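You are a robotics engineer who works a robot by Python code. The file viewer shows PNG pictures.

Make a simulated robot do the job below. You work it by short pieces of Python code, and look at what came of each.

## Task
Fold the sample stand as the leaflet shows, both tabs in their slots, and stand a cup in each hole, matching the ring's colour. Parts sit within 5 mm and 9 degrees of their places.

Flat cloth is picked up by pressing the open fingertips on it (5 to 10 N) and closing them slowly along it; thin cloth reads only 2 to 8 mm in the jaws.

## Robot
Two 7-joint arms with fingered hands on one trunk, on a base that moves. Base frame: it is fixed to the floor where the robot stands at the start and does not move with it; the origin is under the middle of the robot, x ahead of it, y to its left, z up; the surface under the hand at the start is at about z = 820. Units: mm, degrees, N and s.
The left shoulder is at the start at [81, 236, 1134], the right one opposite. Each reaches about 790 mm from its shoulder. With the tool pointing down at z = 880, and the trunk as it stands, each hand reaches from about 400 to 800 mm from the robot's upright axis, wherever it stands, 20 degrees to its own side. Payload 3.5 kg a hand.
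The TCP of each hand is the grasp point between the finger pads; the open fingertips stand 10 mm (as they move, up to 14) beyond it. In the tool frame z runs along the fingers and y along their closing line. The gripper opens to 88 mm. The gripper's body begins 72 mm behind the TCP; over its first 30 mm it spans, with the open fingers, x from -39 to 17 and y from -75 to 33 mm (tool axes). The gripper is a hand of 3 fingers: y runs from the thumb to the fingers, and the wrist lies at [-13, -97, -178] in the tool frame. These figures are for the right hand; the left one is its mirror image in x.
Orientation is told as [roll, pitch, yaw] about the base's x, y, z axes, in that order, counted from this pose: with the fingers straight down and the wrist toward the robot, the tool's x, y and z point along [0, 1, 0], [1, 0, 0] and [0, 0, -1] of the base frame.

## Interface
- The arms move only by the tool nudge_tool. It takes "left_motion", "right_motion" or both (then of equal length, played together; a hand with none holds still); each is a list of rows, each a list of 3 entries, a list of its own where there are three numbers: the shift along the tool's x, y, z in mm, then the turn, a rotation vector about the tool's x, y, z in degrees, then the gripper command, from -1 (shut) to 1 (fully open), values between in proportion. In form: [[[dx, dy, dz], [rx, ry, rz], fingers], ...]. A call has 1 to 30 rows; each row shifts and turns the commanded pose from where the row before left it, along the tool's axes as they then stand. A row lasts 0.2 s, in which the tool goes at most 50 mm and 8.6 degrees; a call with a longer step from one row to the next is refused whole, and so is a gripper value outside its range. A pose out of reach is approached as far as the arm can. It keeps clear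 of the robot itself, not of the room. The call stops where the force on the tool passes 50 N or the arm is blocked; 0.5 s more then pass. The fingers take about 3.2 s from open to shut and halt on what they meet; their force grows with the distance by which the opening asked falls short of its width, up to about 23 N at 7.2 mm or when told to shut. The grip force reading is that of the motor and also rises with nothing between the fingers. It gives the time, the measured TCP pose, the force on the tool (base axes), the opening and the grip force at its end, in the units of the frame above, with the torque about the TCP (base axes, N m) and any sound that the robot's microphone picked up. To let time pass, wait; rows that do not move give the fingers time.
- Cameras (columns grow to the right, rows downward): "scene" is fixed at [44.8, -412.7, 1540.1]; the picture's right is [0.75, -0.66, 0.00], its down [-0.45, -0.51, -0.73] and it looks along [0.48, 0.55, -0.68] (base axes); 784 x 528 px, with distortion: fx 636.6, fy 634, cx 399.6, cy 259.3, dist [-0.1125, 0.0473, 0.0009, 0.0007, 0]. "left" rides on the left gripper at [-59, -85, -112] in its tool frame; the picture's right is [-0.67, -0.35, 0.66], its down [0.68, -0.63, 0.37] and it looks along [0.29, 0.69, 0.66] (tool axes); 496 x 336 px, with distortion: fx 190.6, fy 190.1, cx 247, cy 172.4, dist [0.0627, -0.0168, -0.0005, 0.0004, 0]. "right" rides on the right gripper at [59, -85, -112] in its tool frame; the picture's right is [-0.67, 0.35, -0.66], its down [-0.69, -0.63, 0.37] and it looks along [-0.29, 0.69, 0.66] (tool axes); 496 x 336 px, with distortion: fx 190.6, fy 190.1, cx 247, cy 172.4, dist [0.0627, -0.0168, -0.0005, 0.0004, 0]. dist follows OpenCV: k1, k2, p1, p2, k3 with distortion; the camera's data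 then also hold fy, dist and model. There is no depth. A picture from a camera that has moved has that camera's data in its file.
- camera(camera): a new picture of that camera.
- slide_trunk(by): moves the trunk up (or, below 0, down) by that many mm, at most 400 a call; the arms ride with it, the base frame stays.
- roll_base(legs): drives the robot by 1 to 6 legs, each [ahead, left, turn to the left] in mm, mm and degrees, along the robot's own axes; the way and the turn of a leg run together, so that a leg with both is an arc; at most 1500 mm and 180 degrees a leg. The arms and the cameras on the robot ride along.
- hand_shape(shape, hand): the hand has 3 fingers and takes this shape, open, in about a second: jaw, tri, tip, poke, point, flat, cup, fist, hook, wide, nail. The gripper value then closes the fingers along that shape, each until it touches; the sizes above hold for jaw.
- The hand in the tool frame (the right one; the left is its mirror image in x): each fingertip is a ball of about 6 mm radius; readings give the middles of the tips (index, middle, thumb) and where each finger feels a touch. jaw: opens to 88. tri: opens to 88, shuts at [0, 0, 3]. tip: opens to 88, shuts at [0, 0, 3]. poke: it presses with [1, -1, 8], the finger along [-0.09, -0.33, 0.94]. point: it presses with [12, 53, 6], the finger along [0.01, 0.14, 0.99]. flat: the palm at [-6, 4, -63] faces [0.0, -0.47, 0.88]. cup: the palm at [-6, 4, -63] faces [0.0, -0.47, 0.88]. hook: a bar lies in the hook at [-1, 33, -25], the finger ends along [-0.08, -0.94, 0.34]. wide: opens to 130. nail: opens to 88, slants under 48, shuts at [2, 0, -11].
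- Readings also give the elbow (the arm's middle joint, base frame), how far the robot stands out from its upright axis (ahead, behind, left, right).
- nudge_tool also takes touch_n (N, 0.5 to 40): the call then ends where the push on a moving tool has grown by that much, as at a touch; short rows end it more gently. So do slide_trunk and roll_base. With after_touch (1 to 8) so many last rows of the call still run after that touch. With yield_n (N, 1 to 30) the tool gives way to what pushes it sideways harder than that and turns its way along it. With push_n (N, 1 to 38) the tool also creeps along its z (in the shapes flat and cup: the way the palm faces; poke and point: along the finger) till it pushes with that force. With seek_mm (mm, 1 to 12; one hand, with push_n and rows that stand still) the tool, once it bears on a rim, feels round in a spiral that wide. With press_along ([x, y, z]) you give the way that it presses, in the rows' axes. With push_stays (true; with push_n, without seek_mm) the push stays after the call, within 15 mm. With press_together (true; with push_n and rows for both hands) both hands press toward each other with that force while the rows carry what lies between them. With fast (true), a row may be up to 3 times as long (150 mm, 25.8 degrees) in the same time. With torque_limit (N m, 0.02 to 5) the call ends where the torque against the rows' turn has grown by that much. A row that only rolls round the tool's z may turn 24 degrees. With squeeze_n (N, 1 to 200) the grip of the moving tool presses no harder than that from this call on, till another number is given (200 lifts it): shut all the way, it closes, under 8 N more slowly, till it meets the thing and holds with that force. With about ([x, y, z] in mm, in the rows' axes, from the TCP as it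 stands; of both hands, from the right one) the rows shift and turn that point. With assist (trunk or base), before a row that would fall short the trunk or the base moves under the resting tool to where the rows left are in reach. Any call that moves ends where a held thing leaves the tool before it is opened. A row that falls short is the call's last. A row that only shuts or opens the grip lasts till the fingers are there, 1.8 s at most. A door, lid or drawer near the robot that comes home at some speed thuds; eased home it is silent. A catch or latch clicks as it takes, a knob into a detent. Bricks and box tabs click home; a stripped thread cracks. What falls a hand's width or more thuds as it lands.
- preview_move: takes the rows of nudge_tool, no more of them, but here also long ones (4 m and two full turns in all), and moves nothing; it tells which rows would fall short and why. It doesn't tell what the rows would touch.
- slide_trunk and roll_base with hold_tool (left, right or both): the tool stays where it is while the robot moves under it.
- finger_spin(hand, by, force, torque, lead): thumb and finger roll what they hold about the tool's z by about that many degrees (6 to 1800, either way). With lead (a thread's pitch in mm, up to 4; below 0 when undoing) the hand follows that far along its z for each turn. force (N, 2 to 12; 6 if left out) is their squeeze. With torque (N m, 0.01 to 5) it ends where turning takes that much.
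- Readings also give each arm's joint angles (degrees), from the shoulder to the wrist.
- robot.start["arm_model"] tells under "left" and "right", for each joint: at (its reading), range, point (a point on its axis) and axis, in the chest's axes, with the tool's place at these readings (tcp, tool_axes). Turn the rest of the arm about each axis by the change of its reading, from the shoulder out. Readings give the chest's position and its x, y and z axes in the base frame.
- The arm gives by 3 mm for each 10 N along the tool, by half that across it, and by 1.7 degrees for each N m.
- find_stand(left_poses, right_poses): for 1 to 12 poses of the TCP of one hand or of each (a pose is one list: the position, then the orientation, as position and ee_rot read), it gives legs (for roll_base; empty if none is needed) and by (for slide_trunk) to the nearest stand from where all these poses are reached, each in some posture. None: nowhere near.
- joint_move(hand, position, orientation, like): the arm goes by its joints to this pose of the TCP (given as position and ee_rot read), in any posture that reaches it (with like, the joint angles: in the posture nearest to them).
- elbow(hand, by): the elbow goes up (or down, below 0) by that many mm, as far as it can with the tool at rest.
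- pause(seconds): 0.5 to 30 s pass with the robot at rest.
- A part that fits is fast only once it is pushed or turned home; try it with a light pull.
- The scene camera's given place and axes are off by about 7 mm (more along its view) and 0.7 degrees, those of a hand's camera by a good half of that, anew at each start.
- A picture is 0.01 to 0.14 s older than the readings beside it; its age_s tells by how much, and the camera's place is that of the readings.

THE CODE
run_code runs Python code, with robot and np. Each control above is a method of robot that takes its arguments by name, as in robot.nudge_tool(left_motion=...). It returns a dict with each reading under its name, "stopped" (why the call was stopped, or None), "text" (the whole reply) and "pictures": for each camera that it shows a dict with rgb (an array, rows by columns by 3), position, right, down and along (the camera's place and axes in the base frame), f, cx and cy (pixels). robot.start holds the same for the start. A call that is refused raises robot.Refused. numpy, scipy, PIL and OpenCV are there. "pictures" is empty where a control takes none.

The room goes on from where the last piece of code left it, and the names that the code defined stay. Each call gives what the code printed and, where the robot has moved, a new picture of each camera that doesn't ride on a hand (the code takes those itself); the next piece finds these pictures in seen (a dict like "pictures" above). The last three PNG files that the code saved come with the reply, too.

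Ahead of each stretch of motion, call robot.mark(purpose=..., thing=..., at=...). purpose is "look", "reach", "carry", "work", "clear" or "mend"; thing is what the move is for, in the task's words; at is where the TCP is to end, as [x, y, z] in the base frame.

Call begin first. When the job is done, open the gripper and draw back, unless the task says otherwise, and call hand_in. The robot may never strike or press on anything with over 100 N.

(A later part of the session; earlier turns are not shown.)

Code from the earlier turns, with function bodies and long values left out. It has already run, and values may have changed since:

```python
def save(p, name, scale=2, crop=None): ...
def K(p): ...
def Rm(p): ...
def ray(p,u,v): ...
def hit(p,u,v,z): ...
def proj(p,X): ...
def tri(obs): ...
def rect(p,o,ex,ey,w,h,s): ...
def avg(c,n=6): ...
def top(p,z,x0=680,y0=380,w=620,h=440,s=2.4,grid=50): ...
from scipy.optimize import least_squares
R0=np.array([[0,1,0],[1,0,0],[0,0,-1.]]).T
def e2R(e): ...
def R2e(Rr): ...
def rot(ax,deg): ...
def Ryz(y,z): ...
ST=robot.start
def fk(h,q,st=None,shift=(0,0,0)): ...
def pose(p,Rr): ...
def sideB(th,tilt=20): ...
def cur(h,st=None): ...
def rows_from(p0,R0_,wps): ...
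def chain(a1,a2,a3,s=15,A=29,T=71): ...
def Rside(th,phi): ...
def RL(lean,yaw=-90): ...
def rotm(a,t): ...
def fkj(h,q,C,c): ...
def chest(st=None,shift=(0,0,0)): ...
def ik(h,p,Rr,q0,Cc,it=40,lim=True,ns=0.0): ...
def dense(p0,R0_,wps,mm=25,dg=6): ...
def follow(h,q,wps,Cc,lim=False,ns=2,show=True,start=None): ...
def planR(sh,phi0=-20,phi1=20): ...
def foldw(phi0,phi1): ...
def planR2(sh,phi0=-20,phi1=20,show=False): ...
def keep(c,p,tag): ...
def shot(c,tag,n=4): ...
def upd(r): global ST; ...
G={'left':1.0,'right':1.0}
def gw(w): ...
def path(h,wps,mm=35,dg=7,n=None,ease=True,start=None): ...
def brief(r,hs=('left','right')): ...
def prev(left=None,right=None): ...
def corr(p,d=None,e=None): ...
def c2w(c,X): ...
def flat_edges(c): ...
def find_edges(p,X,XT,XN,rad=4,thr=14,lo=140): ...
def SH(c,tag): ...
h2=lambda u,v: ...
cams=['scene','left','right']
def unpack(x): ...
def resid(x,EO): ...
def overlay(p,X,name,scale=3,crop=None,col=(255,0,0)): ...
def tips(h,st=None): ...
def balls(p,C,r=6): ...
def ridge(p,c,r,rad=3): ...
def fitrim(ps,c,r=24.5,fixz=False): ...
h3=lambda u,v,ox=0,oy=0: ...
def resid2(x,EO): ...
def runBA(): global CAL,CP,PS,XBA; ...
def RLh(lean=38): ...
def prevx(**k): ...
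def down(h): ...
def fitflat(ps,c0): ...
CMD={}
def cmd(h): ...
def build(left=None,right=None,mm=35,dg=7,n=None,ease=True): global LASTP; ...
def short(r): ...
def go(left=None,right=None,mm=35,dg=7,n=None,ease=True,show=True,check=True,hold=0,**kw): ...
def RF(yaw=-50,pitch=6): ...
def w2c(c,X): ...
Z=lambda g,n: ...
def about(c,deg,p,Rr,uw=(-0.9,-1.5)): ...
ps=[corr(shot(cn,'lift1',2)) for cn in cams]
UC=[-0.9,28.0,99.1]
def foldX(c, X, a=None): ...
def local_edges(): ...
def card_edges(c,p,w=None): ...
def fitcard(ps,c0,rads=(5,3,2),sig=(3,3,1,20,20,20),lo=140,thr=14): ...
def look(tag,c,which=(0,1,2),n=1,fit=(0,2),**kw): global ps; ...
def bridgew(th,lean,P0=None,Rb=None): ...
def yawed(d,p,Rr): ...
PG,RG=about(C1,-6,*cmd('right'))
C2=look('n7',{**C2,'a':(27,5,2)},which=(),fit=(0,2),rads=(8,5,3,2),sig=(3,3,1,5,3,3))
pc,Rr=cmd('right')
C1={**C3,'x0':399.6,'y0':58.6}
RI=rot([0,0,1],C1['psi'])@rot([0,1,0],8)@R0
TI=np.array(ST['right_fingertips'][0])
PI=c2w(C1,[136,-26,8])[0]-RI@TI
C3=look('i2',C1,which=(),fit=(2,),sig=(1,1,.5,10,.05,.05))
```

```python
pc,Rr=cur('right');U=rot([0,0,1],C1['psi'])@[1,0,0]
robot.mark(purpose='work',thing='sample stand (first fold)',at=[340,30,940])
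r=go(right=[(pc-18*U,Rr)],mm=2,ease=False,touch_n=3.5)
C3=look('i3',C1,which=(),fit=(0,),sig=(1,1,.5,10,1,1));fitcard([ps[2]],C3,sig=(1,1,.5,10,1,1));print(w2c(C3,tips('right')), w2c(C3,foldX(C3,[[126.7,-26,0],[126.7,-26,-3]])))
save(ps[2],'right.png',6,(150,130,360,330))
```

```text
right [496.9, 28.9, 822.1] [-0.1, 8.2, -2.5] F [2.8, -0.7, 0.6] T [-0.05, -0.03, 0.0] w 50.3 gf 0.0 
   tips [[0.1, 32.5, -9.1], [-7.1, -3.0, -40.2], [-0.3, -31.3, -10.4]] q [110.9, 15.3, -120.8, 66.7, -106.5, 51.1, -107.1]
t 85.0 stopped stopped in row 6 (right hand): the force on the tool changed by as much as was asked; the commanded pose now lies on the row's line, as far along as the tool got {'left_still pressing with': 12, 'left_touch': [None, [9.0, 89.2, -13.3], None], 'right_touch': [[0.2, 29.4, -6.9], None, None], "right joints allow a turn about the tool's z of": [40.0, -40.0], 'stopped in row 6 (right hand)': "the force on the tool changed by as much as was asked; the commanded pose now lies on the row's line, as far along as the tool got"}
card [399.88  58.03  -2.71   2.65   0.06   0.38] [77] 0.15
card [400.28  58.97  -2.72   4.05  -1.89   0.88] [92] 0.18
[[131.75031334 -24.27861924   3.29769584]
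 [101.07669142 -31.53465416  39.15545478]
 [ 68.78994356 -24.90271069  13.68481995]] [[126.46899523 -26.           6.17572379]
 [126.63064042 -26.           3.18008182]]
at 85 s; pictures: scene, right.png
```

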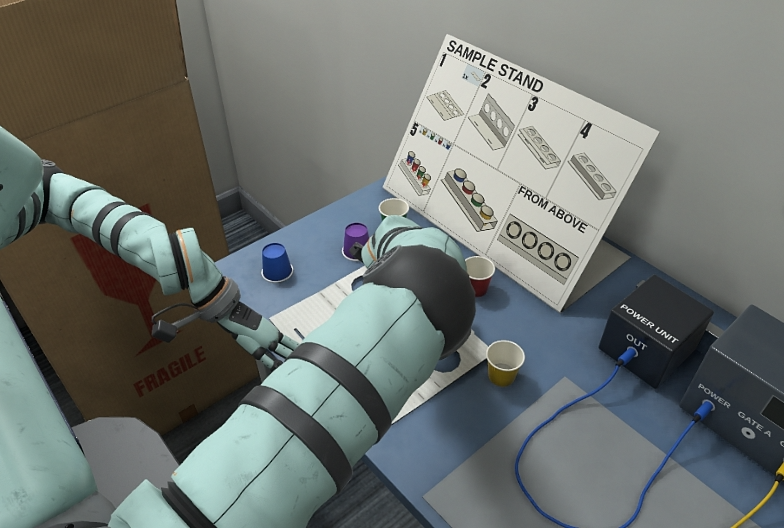

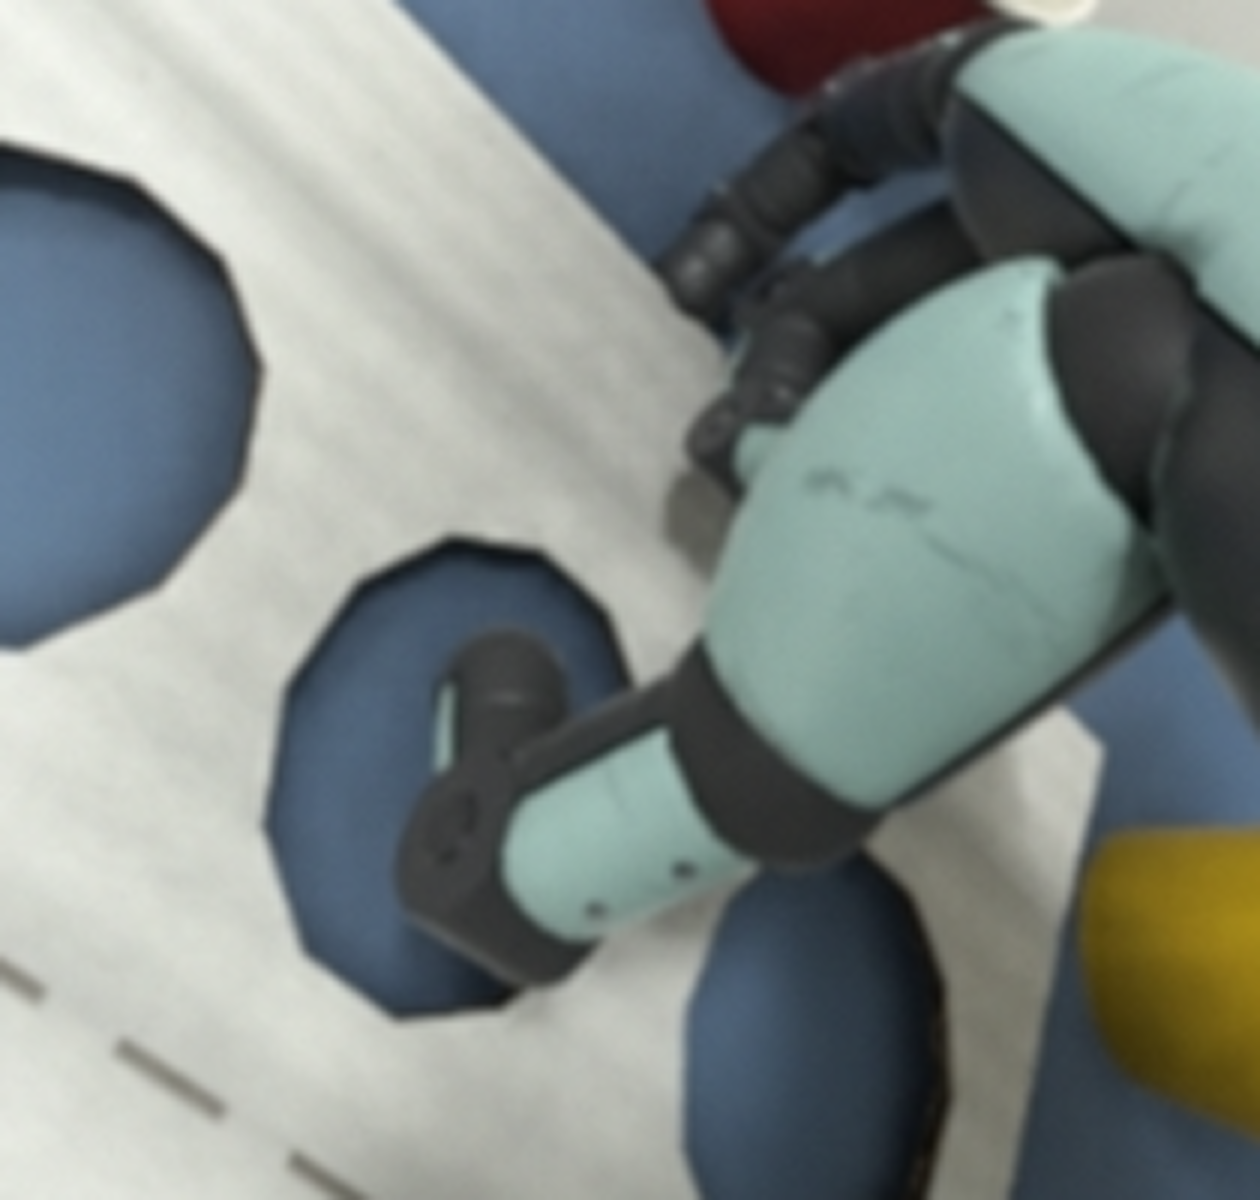

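```python
C1={**C3}
def tiparc(ths,rad,pit,v=None):
    TI=np.array(ST['right_fingertips'][0]);t=w2c(C1,tips('right'))[0];v=t[1] if v is None else v
    out=[]
    for th,rr,pp in zip(ths,rad,pit):
        Rr=rot([0,0,1],C1['psi'])@rot([0,1,0],pp)@R0
        out.append((c2w(C1,[UC[0]+rr*np.cos(np.radians(th)),v,-1.5+rr*np.sin(np.radians(th))])[0]-Rr@TI,Rr,G['right']))
    return out
def polar():
    t=w2c(C1,tips('right'))[0];return np.degrees(np.arctan2(t[2]+1.5,t[0]-UC[0])),np.hypot(t[2]+1.5,t[0]-UC[0])
def pushdir(th): return [float(v) for v in cur('right')[1].T@(rot([0,0,1],C1['psi'])@[-np.cos(np.radians(th)),0,-np.sin(np.radians(th))])]
th0,r0=polar();print(th0,r0)
s=np.r_[0,0.03,np.linspace(.09,.96,12),1]
wp=tiparc(th0+(32-th0)*s,r0-1.0*s,8.2+6*s)
r=upd(robot.nudge_tool(right_motion=rows_from(*cur('right'),wp),push_n=4,press_along=pushdir(12)));CMD['right']=None;brief(r,['right'])
C3=look('i4',{**C1,'a':(30,3,1)},which=(0,1,2),fit=(0,1,2),rads=(12,8,5,3,2),sig=(1,1,.5,10,10,10));print(polar(),w2c(C3,tips('right')), w2c(C3,foldX(C3,[[126.7,-26,0],[126.7,-26,-3]])))
```

```text
2.071370567655169 132.73704650436656
right [470.7, 29.0, 888.4] [0.4, 13.8, -2.6] F [0.5, 0.1, -0.1] T [-0.03, -0.01, 0.03] w 49.9 gf 0.1 
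   tips [[-0.5, 31.4, -9.6], [-7.1, -3.0, -40.2], [-0.3, -31.3, -10.4]] q [118.2, 21.5, -116.4, 74.5, -98.1, 58.3, -115.7]
t 88.5 stopped None {'left_still pressing with': 12, 'left_touch': [None, [9.1, 89.5, -12.4], None], 'right_touch': [[-0.3, 27.9, -13.2], None, None], "right joints allow a turn about the tool's z of": [40.0, -40.0]}
card [399.26  59.09  -2.5   28.25  11.43  -3.15] [77, 143, 109] 0.84
(np.float64(32.943817160113674), np.float64(126.06401946664144)) [[105.46796036 -27.56700358  67.05568041]
 [ 79.33730959 -34.33589656 104.93246985]
 [ 44.76941621 -27.26903268  82.78997264]] [[100.55707787 -26.          75.21767072]
 [102.3431489  -26.          72.80728687]]
at 88 s; pictures: scene, scene.png, left.png, right.png
```

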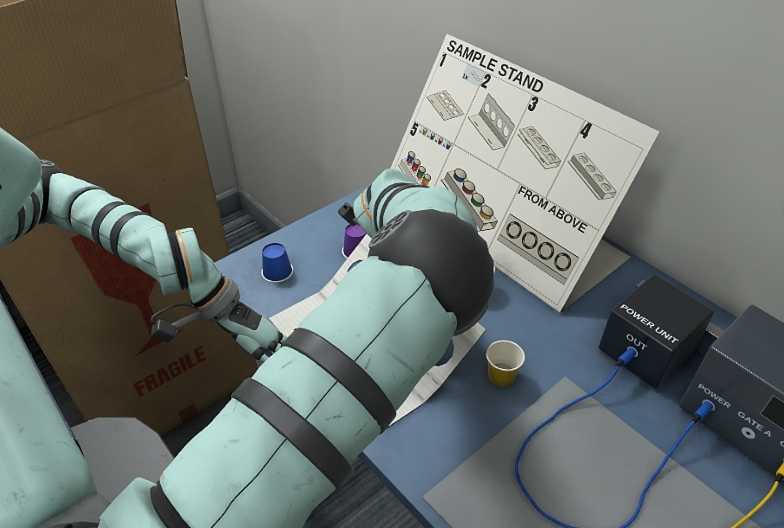

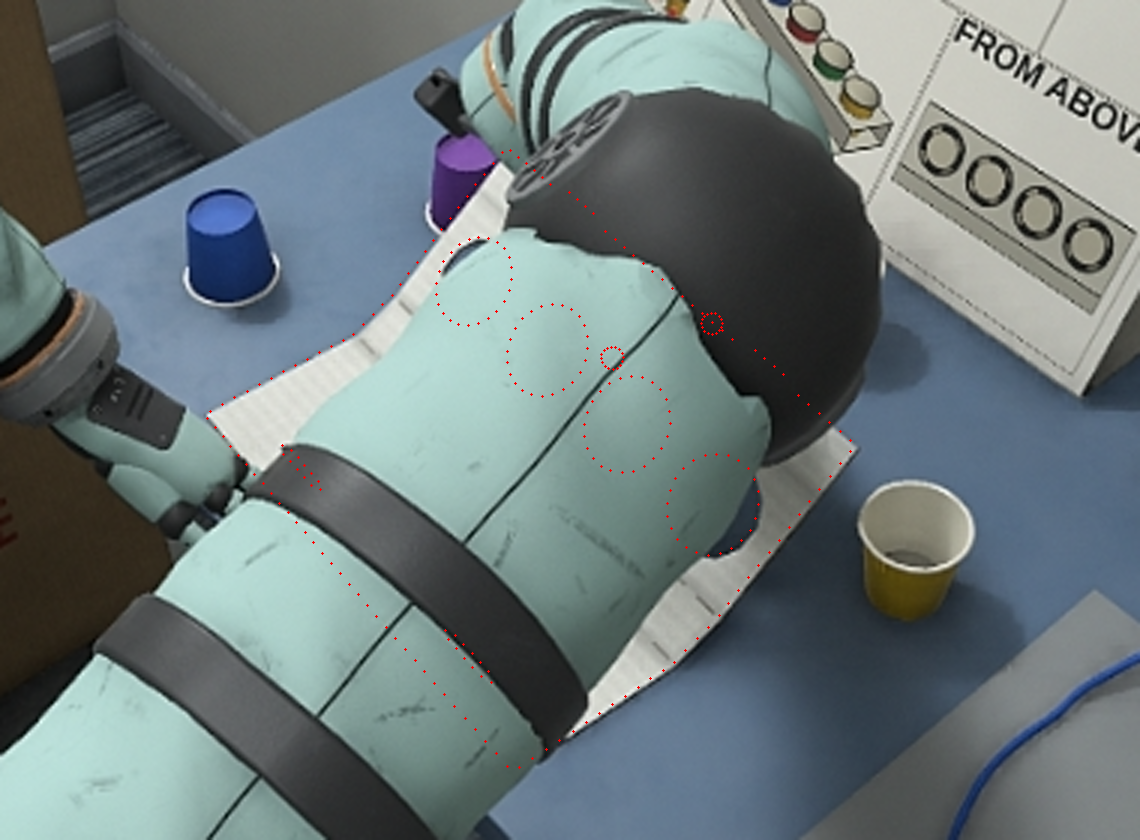

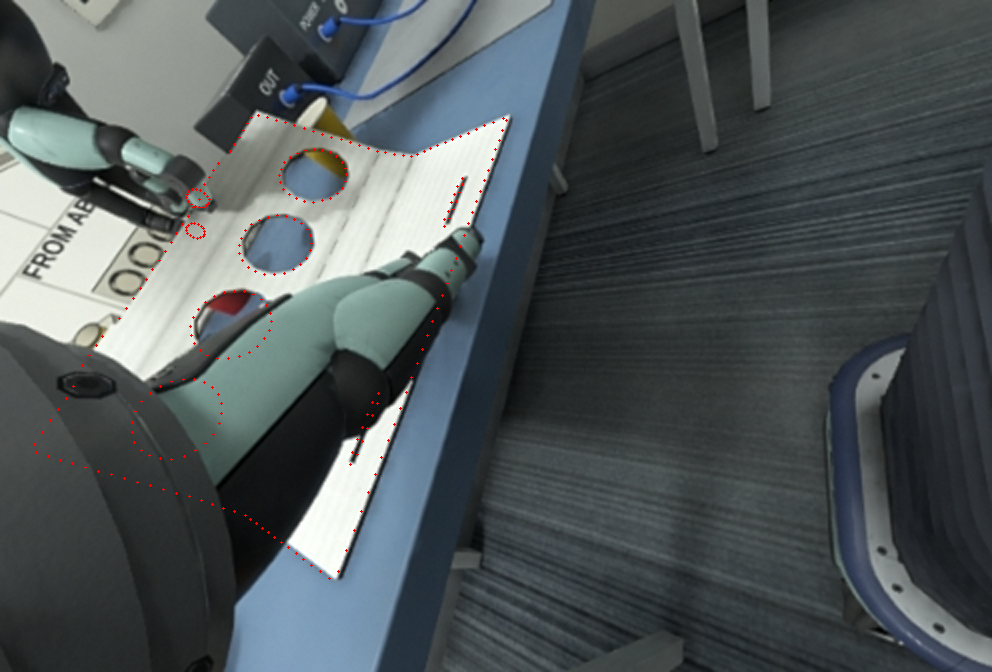

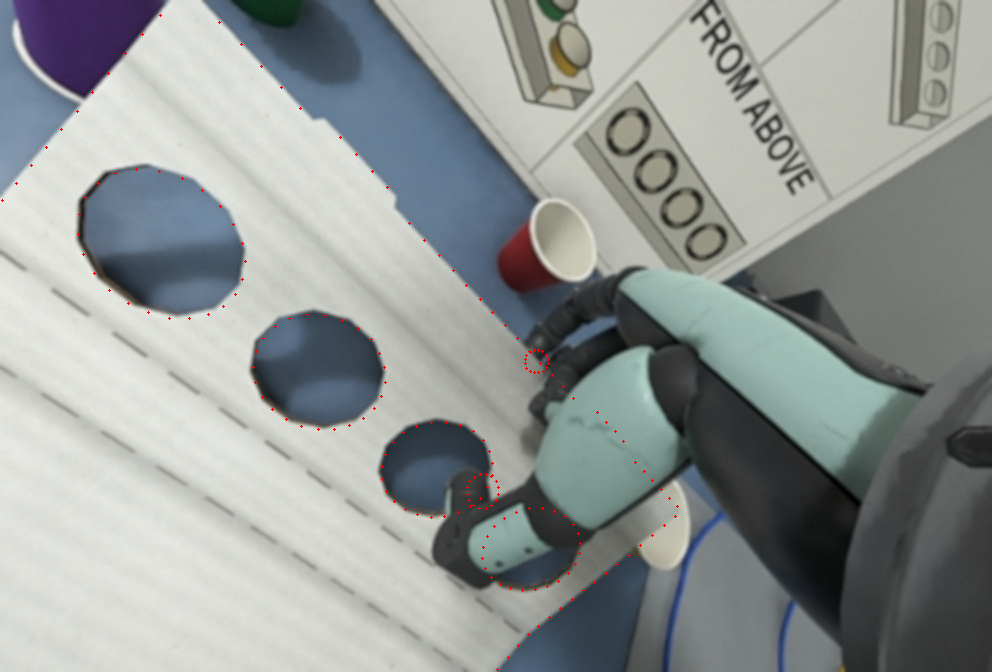

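```python
def tipat(w): return np.array([0,np.interp(w,[50,55.5,70,88],[31.4,33.7,41,48.9]),np.interp(w,[50,55.5,70,88],[-9.6,-5.2,0.5,2])])
def sweep(th,rr,w,pp=14,v=-27):
    Rr=rot([0,0,1],C1['psi'])@rot([0,1,0],pp)@R0
    return (c2w(C1,[UC[0]+rr*np.cos(np.radians(th)),v,-1.5+rr*np.sin(np.radians(th))])[0]-Rr@tipat(w),Rr,gw(w))
wp=[sweep(*a) for a in [(40,121,50),(50,119,50),(60,118,58),(70,117,68),(80,116,78),(90,115,88),(100,115,88),(110,115,88),(118,115,88)]]
r=go(right=wp,mm=12,hold=3)
C3=look('s1',{**C1,'a':(110,15,3)},which=(0,1,2),fit=None);print(polar())
```

```text
right [296.0, 36.2, 939.0] [-0.1, 14.1, -2.8] F [0.1, -1.4, -0.2] T [0.02, -0.01, 0.0] w 75.7 gf 0.2 
   tips [[0.3, 40.6, 3.2], [-7.1, -3.0, -40.2], [-0.9, -50.9, 0.4]] q [135.2, 27.6, -112.3, 114.2, -107.3, 63.2, -82.9]
t 93.2 stopped None {'left_mean force': [-1.13, 0.31, 12.32], 'left_still pressing with': 12, 'left_touch': [None, [8.9, 89.3, -13.9], None], 'right_mean force': [0.73, 0.0, -0.06], 'right_touch': [[1.2, 37.0, 7.6], None, None], "right joints allow a turn about the tool's z of": [50.0, -60.0]}
(np.float64(121.22103435971718), np.float64(122.00030973196657))
at 95 s; pictures: scene, scene.png, left.png, right.png
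```

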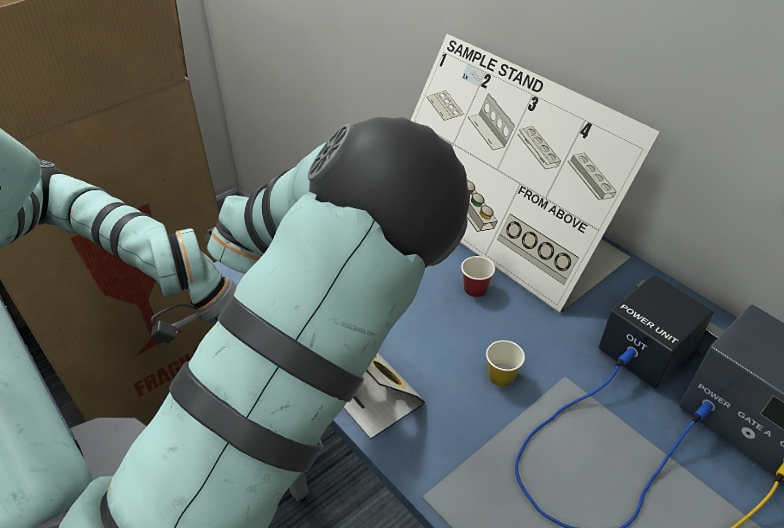

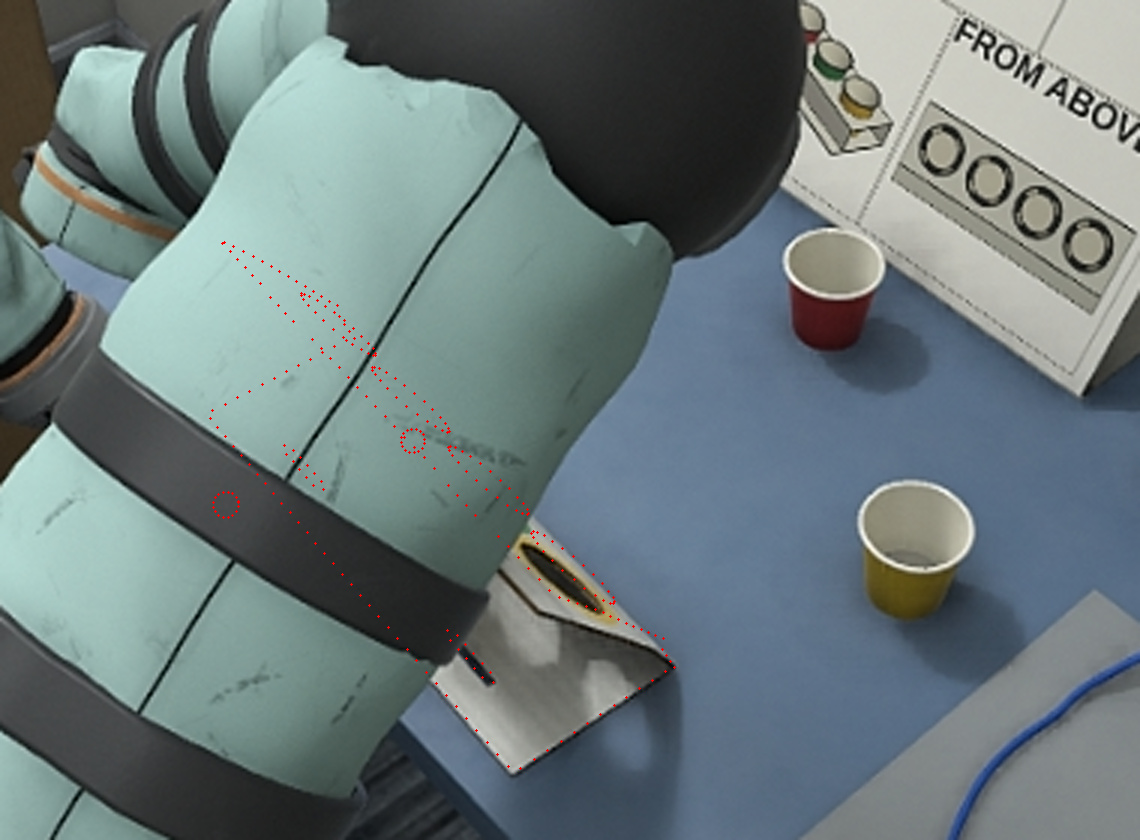

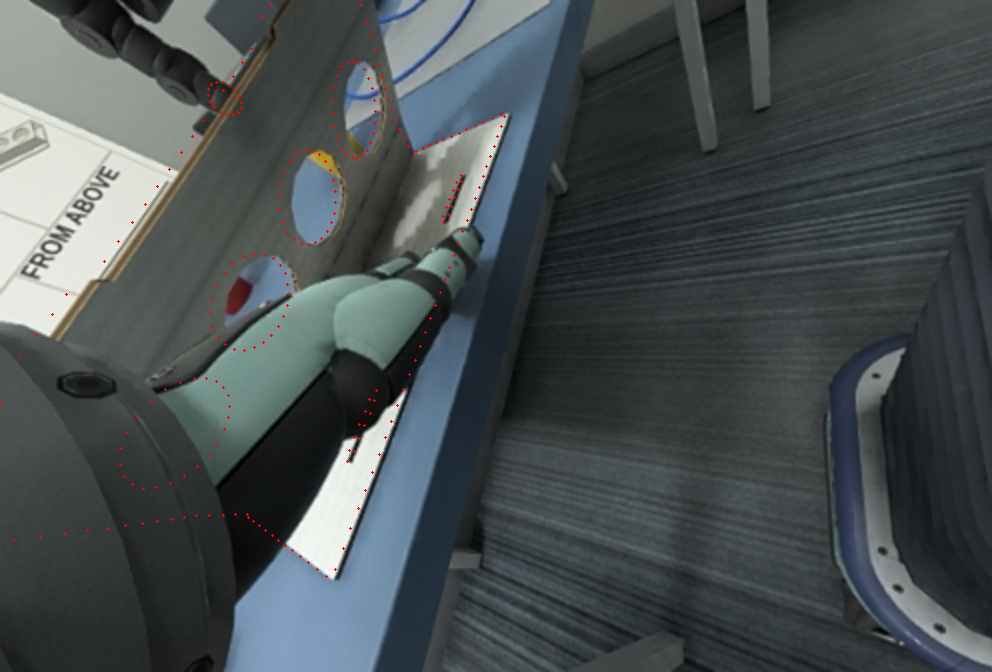

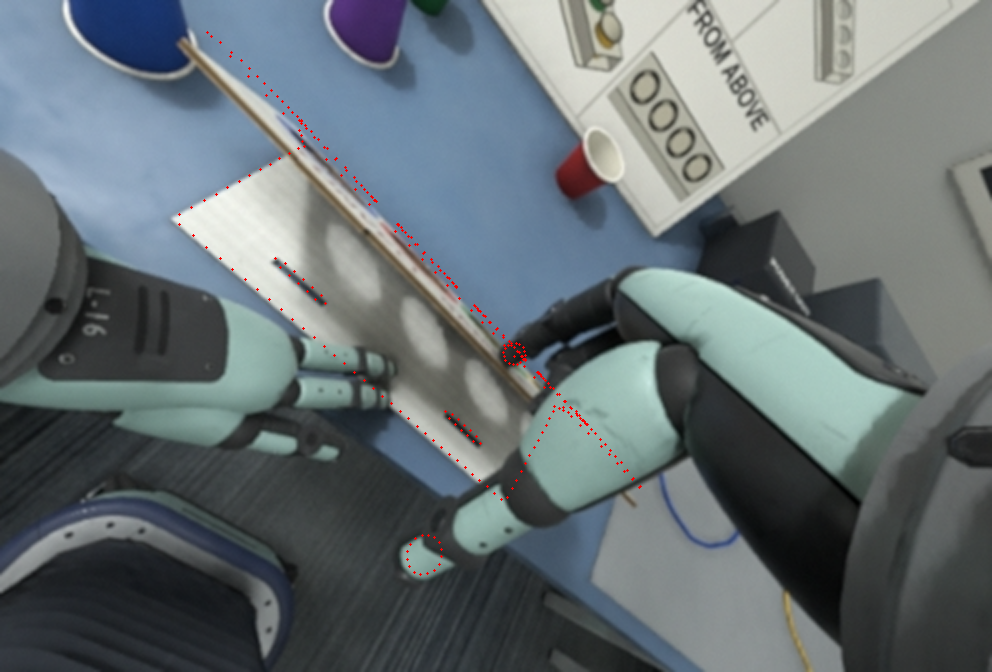

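```python
wp=[sweep(106,119,88,v=-30),sweep(94,126,88,v=-38),sweep(86,146,80,v=-55),(np.array([375,-70,1010]),rot([0,0,1],-10)@rot([0,1,0],16)@R0,gw(60))]
robot.mark(purpose='clear',thing='sample stand (first fold)',at=[375,-70,1010])
r=go(right=wp,mm=18)
def fitpts(obs,c0,sig=(1.5,1.5,.4,30,30,30)):
    x0=np.r_[c0['x0'],c0['y0'],c0['psi'],c0['a']].astype(float)
    mk=lambda x:{**c0,'x0':x[0],'y0':x[1],'psi':x[2],'a':tuple(x[3:])}
    f=lambda x:np.concatenate([proj(p,foldX(mk(x),X))[0]-uv for p,X,uv in obs]+[(x-x0)/sig])
    s=least_squares(f,x0,loss='soft_l1');print('pts',s.x.round(1),s.fun[:-6].round(1));return mk(s.x)
C3=look('s2',{**C1,'a':(86,0,0)},which=(0,1,2),fit=None)
```

```text
right [373.4, -68.7, 1012.1] [-0.3, 16.6, -10.1] F [0.2, 0.0, 0.5] T [0.04, 0.02, -0.01] w 61.2 gf 0.0 
   tips [[0.4, 29.4, -2.5], [-7.7, -3.4, -40.4], [0.7, -32.9, -1.9]] q [138.3, 47.8, -118.2, 109.5, -95.2, 66.7, -109.0]
t 98.0 stopped None {'left_still pressing with': 12, 'left_touch': [None, [10.6, 89.0, -12.3], None], "right joints allow a turn about the tool's z of": [310.0, -50.0]}
at 98 s; pictures: scene, scene.png, left.png, right.png
```

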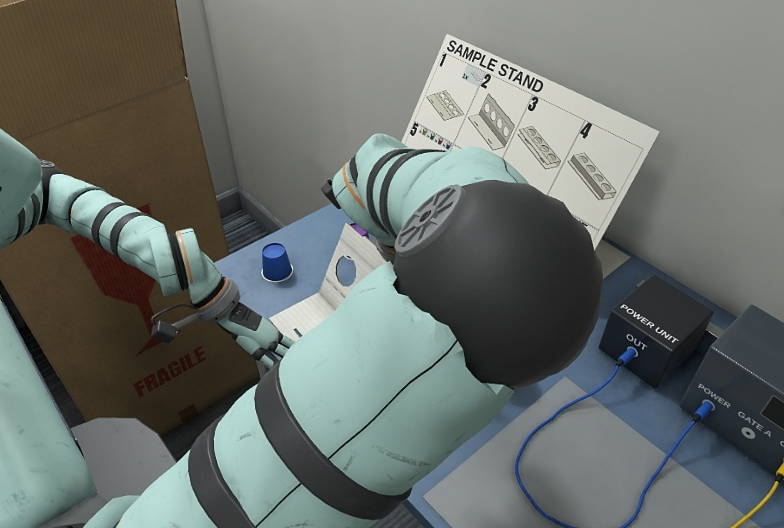

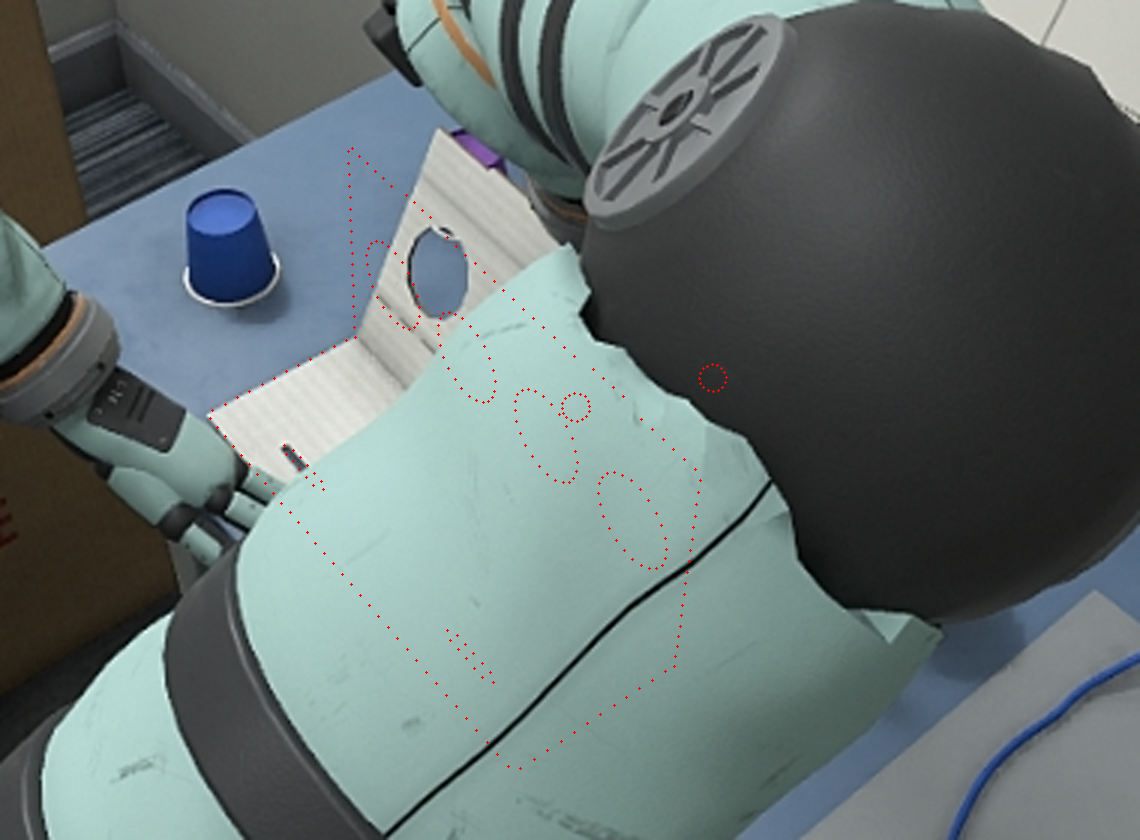

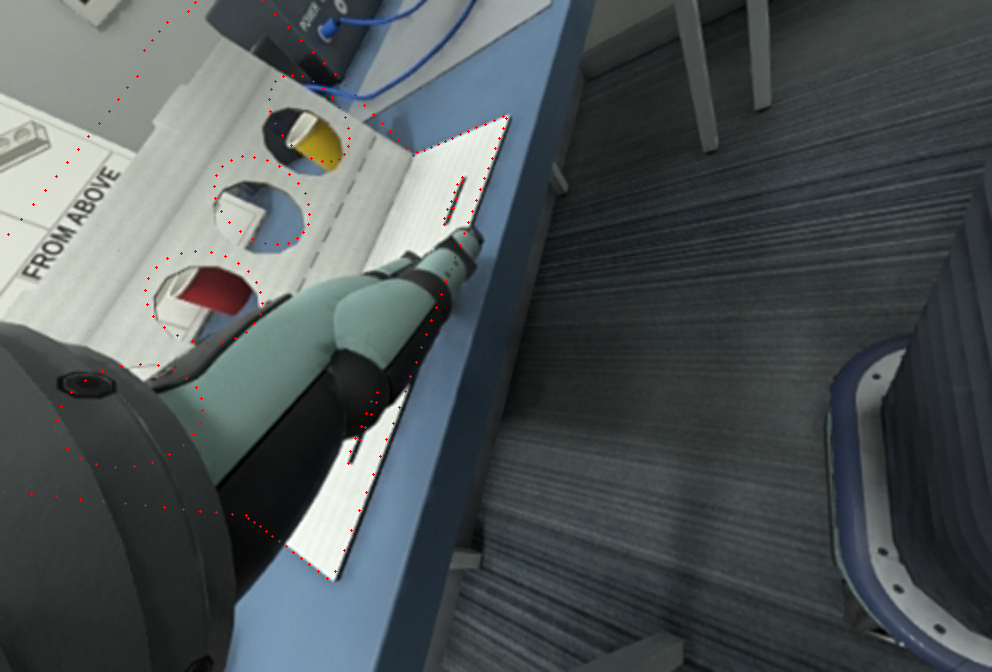

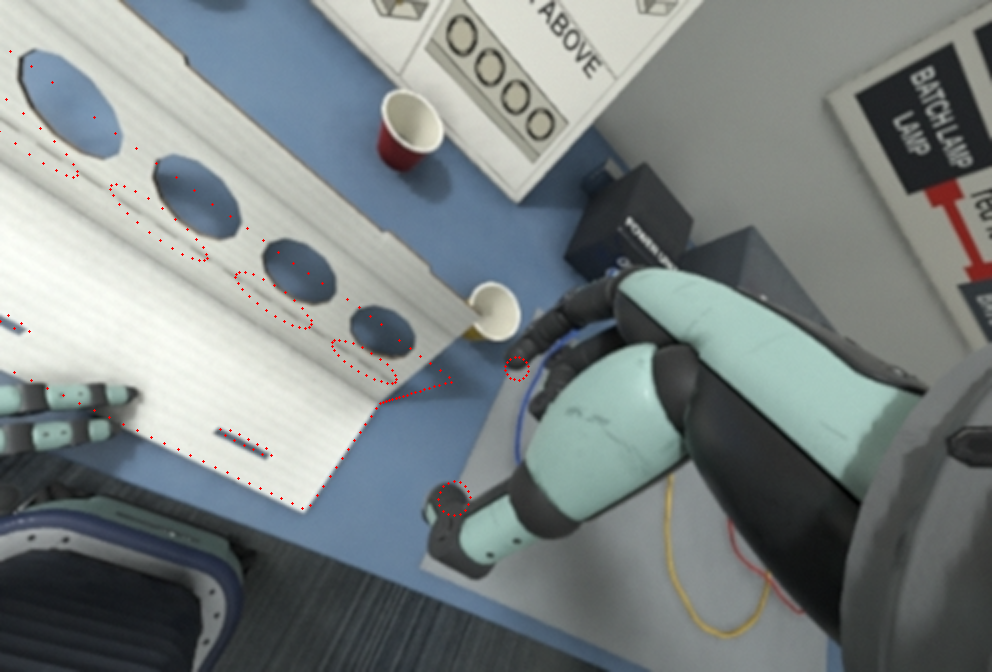

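```python
C3=fitpts([(ps[0],[126.7,130,0],h3(437,129,200,180)),(ps[1],[126.7,-130,0],h2(222,38)),(ps[2],[126.7,-130,0],h2(478,316))],{**C1,'a':(60,0,0)},sig=(1,1,.3,30,1,1))
for k in range(3): fitcard([ps[k]],C3,sig=(2,2,.5,10,5,5),lo=110)
C3=fitcard(ps,C3,sig=(2,2,.5,10,5,5),lo=110)
q=[corr(SH(c,'s1')) for c in cams]
fitpts([(q[0],[99.0,-130,-1.5],h3(540,612,200,180)),(q[0],[27.9,-130,-1.5],h3(652,646,200,180)),(q[2],[126.7,130,-1.5],h2(182,42)),(q[1],[129.7,54,-1.5],h2(93,283)),(q[1],[129.7,-54,-1.5],h2(270,24))],{**C1,'a':(110,19,5)})
print(w2c(C3,tips('left')))
```

```text
pts [399.1  58.4  -2.7  61.2   0.    0. ] [ 0.2 -1.2 -0.5 -0.1  2.3  0.2]
card [398.34  57.44  -3.46  62.2    0.75  -1.35] [91] 0.23
card [398.23  57.77  -2.77  59.95   2.09  -0.24] [160] 0.2
card [398.24  59.41  -2.75  59.44   2.69  -1.47] [183] 0.18
card [398.39  58.62  -2.87  60.41   1.79  -1.58] [88, 160, 186] 0.31
pts [398.6  58.1  -3.3 114.4  12.2   6.2] [11.3  2.5  0.2  0.6 -0.6 -0.5  0.5 -0.7 -0.8  2.3]
[[ -91.77422648  -12.16258671    9.90203899]
 [ -74.45127441   -5.47907762    2.32404204]
 [-130.62333852   -7.72942703   33.90148875]]
at 98 s; pictures: none, as the robot has not moved
```

```python
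C1={**C3}
def sidep(c,a,phi,slop=0,s=15.5,depth=10,off=0):
    Rr=rot([0,0,1],c['psi'])@Rside(sum(a)+slop,phi)
    X=foldX(c,[UC[2]+s,-130+depth,-1.5],a)[0]
    return X-Rr@np.array([0,off,3.]),Rr
Cc=chest()
# thumb 6 mm behind the tab wall, hand turned as for 92 degrees
aa=C1['a'];Xb=foldX(C1,[UC[2]+15.5,-120,-3-6-6])[0];RA=rot([0,0,1],C1['psi'])@Rside(92,-18)
PA=Xb-RA@np.array([0,-36,1.]);PA0=PA-RA[:,2]*40
qa=np.array(ST['right_joint angles']);qb,e,pts=ik('right',PA0,RA,[80,42,-75,55,-60,114,-38],Cc);print(PA,PA0,qb.round(),e)
tw=[]
for s in np.linspace(0,1,7)[1:]:
    p,Rr,pts,_=fkj('right',qa+(qb-qa)*s,*Cc)
    p2=cur('right')[0]*(1-s)+PA0*s+np.array([-10,-35,15])*np.sin(np.pi*s);tw.append((p2,Rr,gw(60)))
    print(p.round(),p2.round(),R2e(Rr).round(),'idx',(p2+Rr@[0,45,0]).round(),'th',(p2+Rr@[0,-45,0]).round(),'cam',(p2+Rr@[59,-85,-112]).round())
FP=[((92,3,0),-5,0),((90,30,15),0,5),((90,55,40),6,8),((90,60,80),12,12),((88,60,110),15,15),((90,75,92),22,10),((90,85,90),26,10),((90,90,90),26,10)]
fw=[sidep(C1,*f) for f in FP]
follow('right',qa,tw+[(PA,RA)]+fw,Cc,lim=True)
print(prevx(right=tw,mm=35,dg=8))
print(robot.preview_move(right_motion=rows_from(*cmd('right'),[(w[0],w[1],0) for w in tw+[(PA,RA)]+fw]))['text'])
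```

```text
[422.20414741 -63.680595   915.63248573] [ 419.86790932 -101.65350214  927.98563571] [ 77.  46. -74.  57. -60. 116. -46.] 0.00036257705777720044
[378. -54. 996.] [ 376.  -92. 1006.] [  4.  29. -32.] idx [ 410. -112.  984.] th [ 343.  -71. 1027.] cam [ 388.  -38. 1148.]
[386. -45. 979.] [ 380. -110.  997.] [ -3.  43. -59.] idx [ 397. -139.  967.] th [ 363.  -81. 1027.] cam [ 441.  -87. 1135.]
[393. -44. 965.] [ 387. -120.  985.] [-24.  50. -98.] idx [ 383. -149.  951.] th [ 391.  -91. 1019.] cam [ 485. -138. 1100.]
[401. -51. 953.] [ 396. -121.  969.] [ -51.   43. -139.] idx [ 371. -143.  938.] th [ 420.  -99. 1000.] cam [ 512. -184. 1045.]
[410. -69. 941.] [ 407. -114.  950.] [ -66.   25. -166.] idx [ 368. -124.  930.] th [ 447. -104.  969.] cam [ 516. -216.  978.]
[ 420. -102.  928.] [ 420. -102.  928.] [-72.   2. 177.] idx [375. -99. 926.] th [ 465. -104.  930.] cam [ 499. -231.  909.]
[ 376.  -92. 1006.] [ 133.   53. -118.  104.  -85.   71. -102.] 0.0 elb [ 209. -326. 1321.] wr [ 364. -113. 1207.]
[ 380. -110.  997.] [ 127.   56. -117.   97.  -74.   78.  -96.] 0.0 elb [ 215. -347. 1298.] wr [ 401. -154. 1194.]
[ 387. -120.  985.] [ 121.   56. -117.   89.  -62.   86.  -89.] 0.0 elb [ 226. -356. 1270.] wr [ 439. -193. 1167.]
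[ 396. -121.  969.] [ 113.   54. -117.   78.  -51.   95.  -82.] 0.0 elb [ 241. -356. 1235.] wr [ 472. -227. 1124.]
[ 407. -114.  950.] [ 104.   50. -117.   67.  -39.  105.  -73.] 0.0 elb [ 256. -349. 1191.] wr [ 497. -253. 1067.]
[ 420. -102.  928.] [  95.   45. -116.   57.  -27.  114.  -63.] 0.0 elb [ 265. -340. 1139.] wr [ 506. -271.  998.]
[422. -64. 916.] [  94.   39. -115.   54.  -24.  109.  -60.] 0.0 elb [ 272. -316. 1127.] wr [ 508. -233.  986.]
[383. -64. 937.] [  92.   48. -111.   70.  -19.  103.  -68.] 0.0 elb [ 257. -358. 1132.] wr [ 468. -244.  974.]
[345. -62. 923.] [  94.   62. -107.   98.  -22.   60.  -83.] 0.0 elb [ 222. -414. 1164.] wr [ 388. -242. 1005.]
[318. -60. 890.] [  88.   69. -107.  119.  -35.   11.  -97.] 0.0 elb [ 194. -448. 1154.] wr [ 293. -238.  986.]
[320. -61. 875.] [  89.   65. -120.  125.  -42.  -35. -113.] 0.0 elb [ 206. -436. 1143.] wr [ 237. -233.  942.]
[329. -61. 874.] [  81.   61. -119.  122.  -47.  -59. -128.] 0.0 elb [ 208. -432. 1108.] wr [ 222. -231.  903.]
[319. -60. 855.] [  85.   61. -122.  125.  -38.  -54. -136.] 0.0 elb [ 215. -425. 1121.] wr [ 217. -225.  915.]
[319. -60. 843.] [  83.   58. -122.  124.  -36.  -60. -143.] 0.0 elb [ 218. -419. 1108.] wr [ 209. -220.  900.]
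[320. -60. 836.] [  80.   57. -121.  122.  -38.  -65. -144.] 0.0 elb [ 217. -418. 1093.] wr [ 205. -220.  885.]
every row is in reach
right fingertips at the last pose, as now bent (base frame): [[388.0, -102.0, 930.0], [418.0, -137.0, 950.0], [451.0, -105.0, 931.0]]
every row is in reach
right fingertips at the last pose, as now bent (base frame): [[347.0, -64.0, 845.0], [311.0, -99.0, 848.0], [286.0, -60.0, 833.0]]
at 98 s; pictures: scene
```

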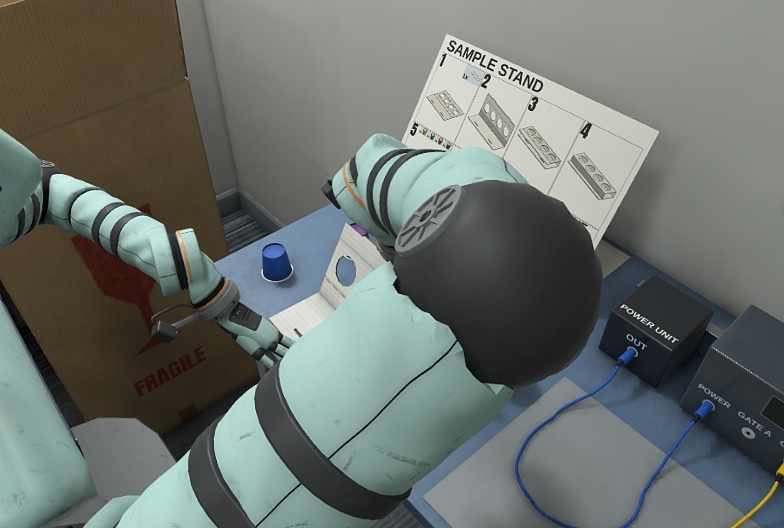

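```python
robot.mark(purpose='reach',thing='sample stand (right end of the tab wall)',at=[float(v) for v in PA])
upd(robot.hand_shape(shape='tip',hand='right'));G['right']=1.
pl,Rl=cur('left');CMD['left']=None;U=rot([0,0,1],C1['psi'])@[1,0,0]
r=go(left=[(pl+[0,0,12],Rl,1),(pl+[0,0,13]-11*U,Rl,1)],right=tw,mm=35,dg=8)
C3=look('t0',C1,which=(0,1,2),fit=(0,1,2),sig=(2,2,.5,10,5,5),lo=110);print(w2c(C3,tips('left')),w2c(C3,tips('right')))
```

```text
left [241.8, 116.4, 822.8] [-7.2, 4.5, -46.2] F [0.7, -0.4, -0.1] T [0.03, 0.04, 0.0] w 80.6 gf 0.0 
   tips [[-8.6, 80.6, -20.4], [10.0, 89.2, -16.9], [-34.6, 48.4, -40.2]] q [42.6, 62.8, -54.6, 138.4, 67.6, -72.8, 58.2]
right [417.8, -100.5, 930.1] [-71.8, 1.7, 177.1] F [-1.1, -0.6, 0.5] T [0.01, -0.01, 0.02] w 62.7 gf 0.1 
   tips [[0.3, 36.2, 3.2], [-8.0, -3.1, -39.9], [0.8, -36.4, 3.5]] q [96.3, 46.1, -116.3, 60.5, -25.7, 110.6, -61.0]
t 104.7 stopped None {"left joints allow a turn about the tool's z of": [290.0, -60.0], "right joints allow a turn about the tool's z of": [310.0, -350.0]}
card [392.59  59.99  -2.99  61.08  -0.22  -0.49] [240, 160, 70] 0.35
[[ -97.84058144  -12.04453335   14.55384834]
 [ -79.58918585   -4.47359874    8.09339108]
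 [-135.88941903   -8.28664715   39.91216551]] [[  -2.61478276 -156.06839967  104.56854291]
 [  36.09326197 -194.36065959  127.07143391]
 [  69.96985196 -155.82856358  106.15387603]]
at 105 s; pictures: scene, scene.png, left.png, right.png
```

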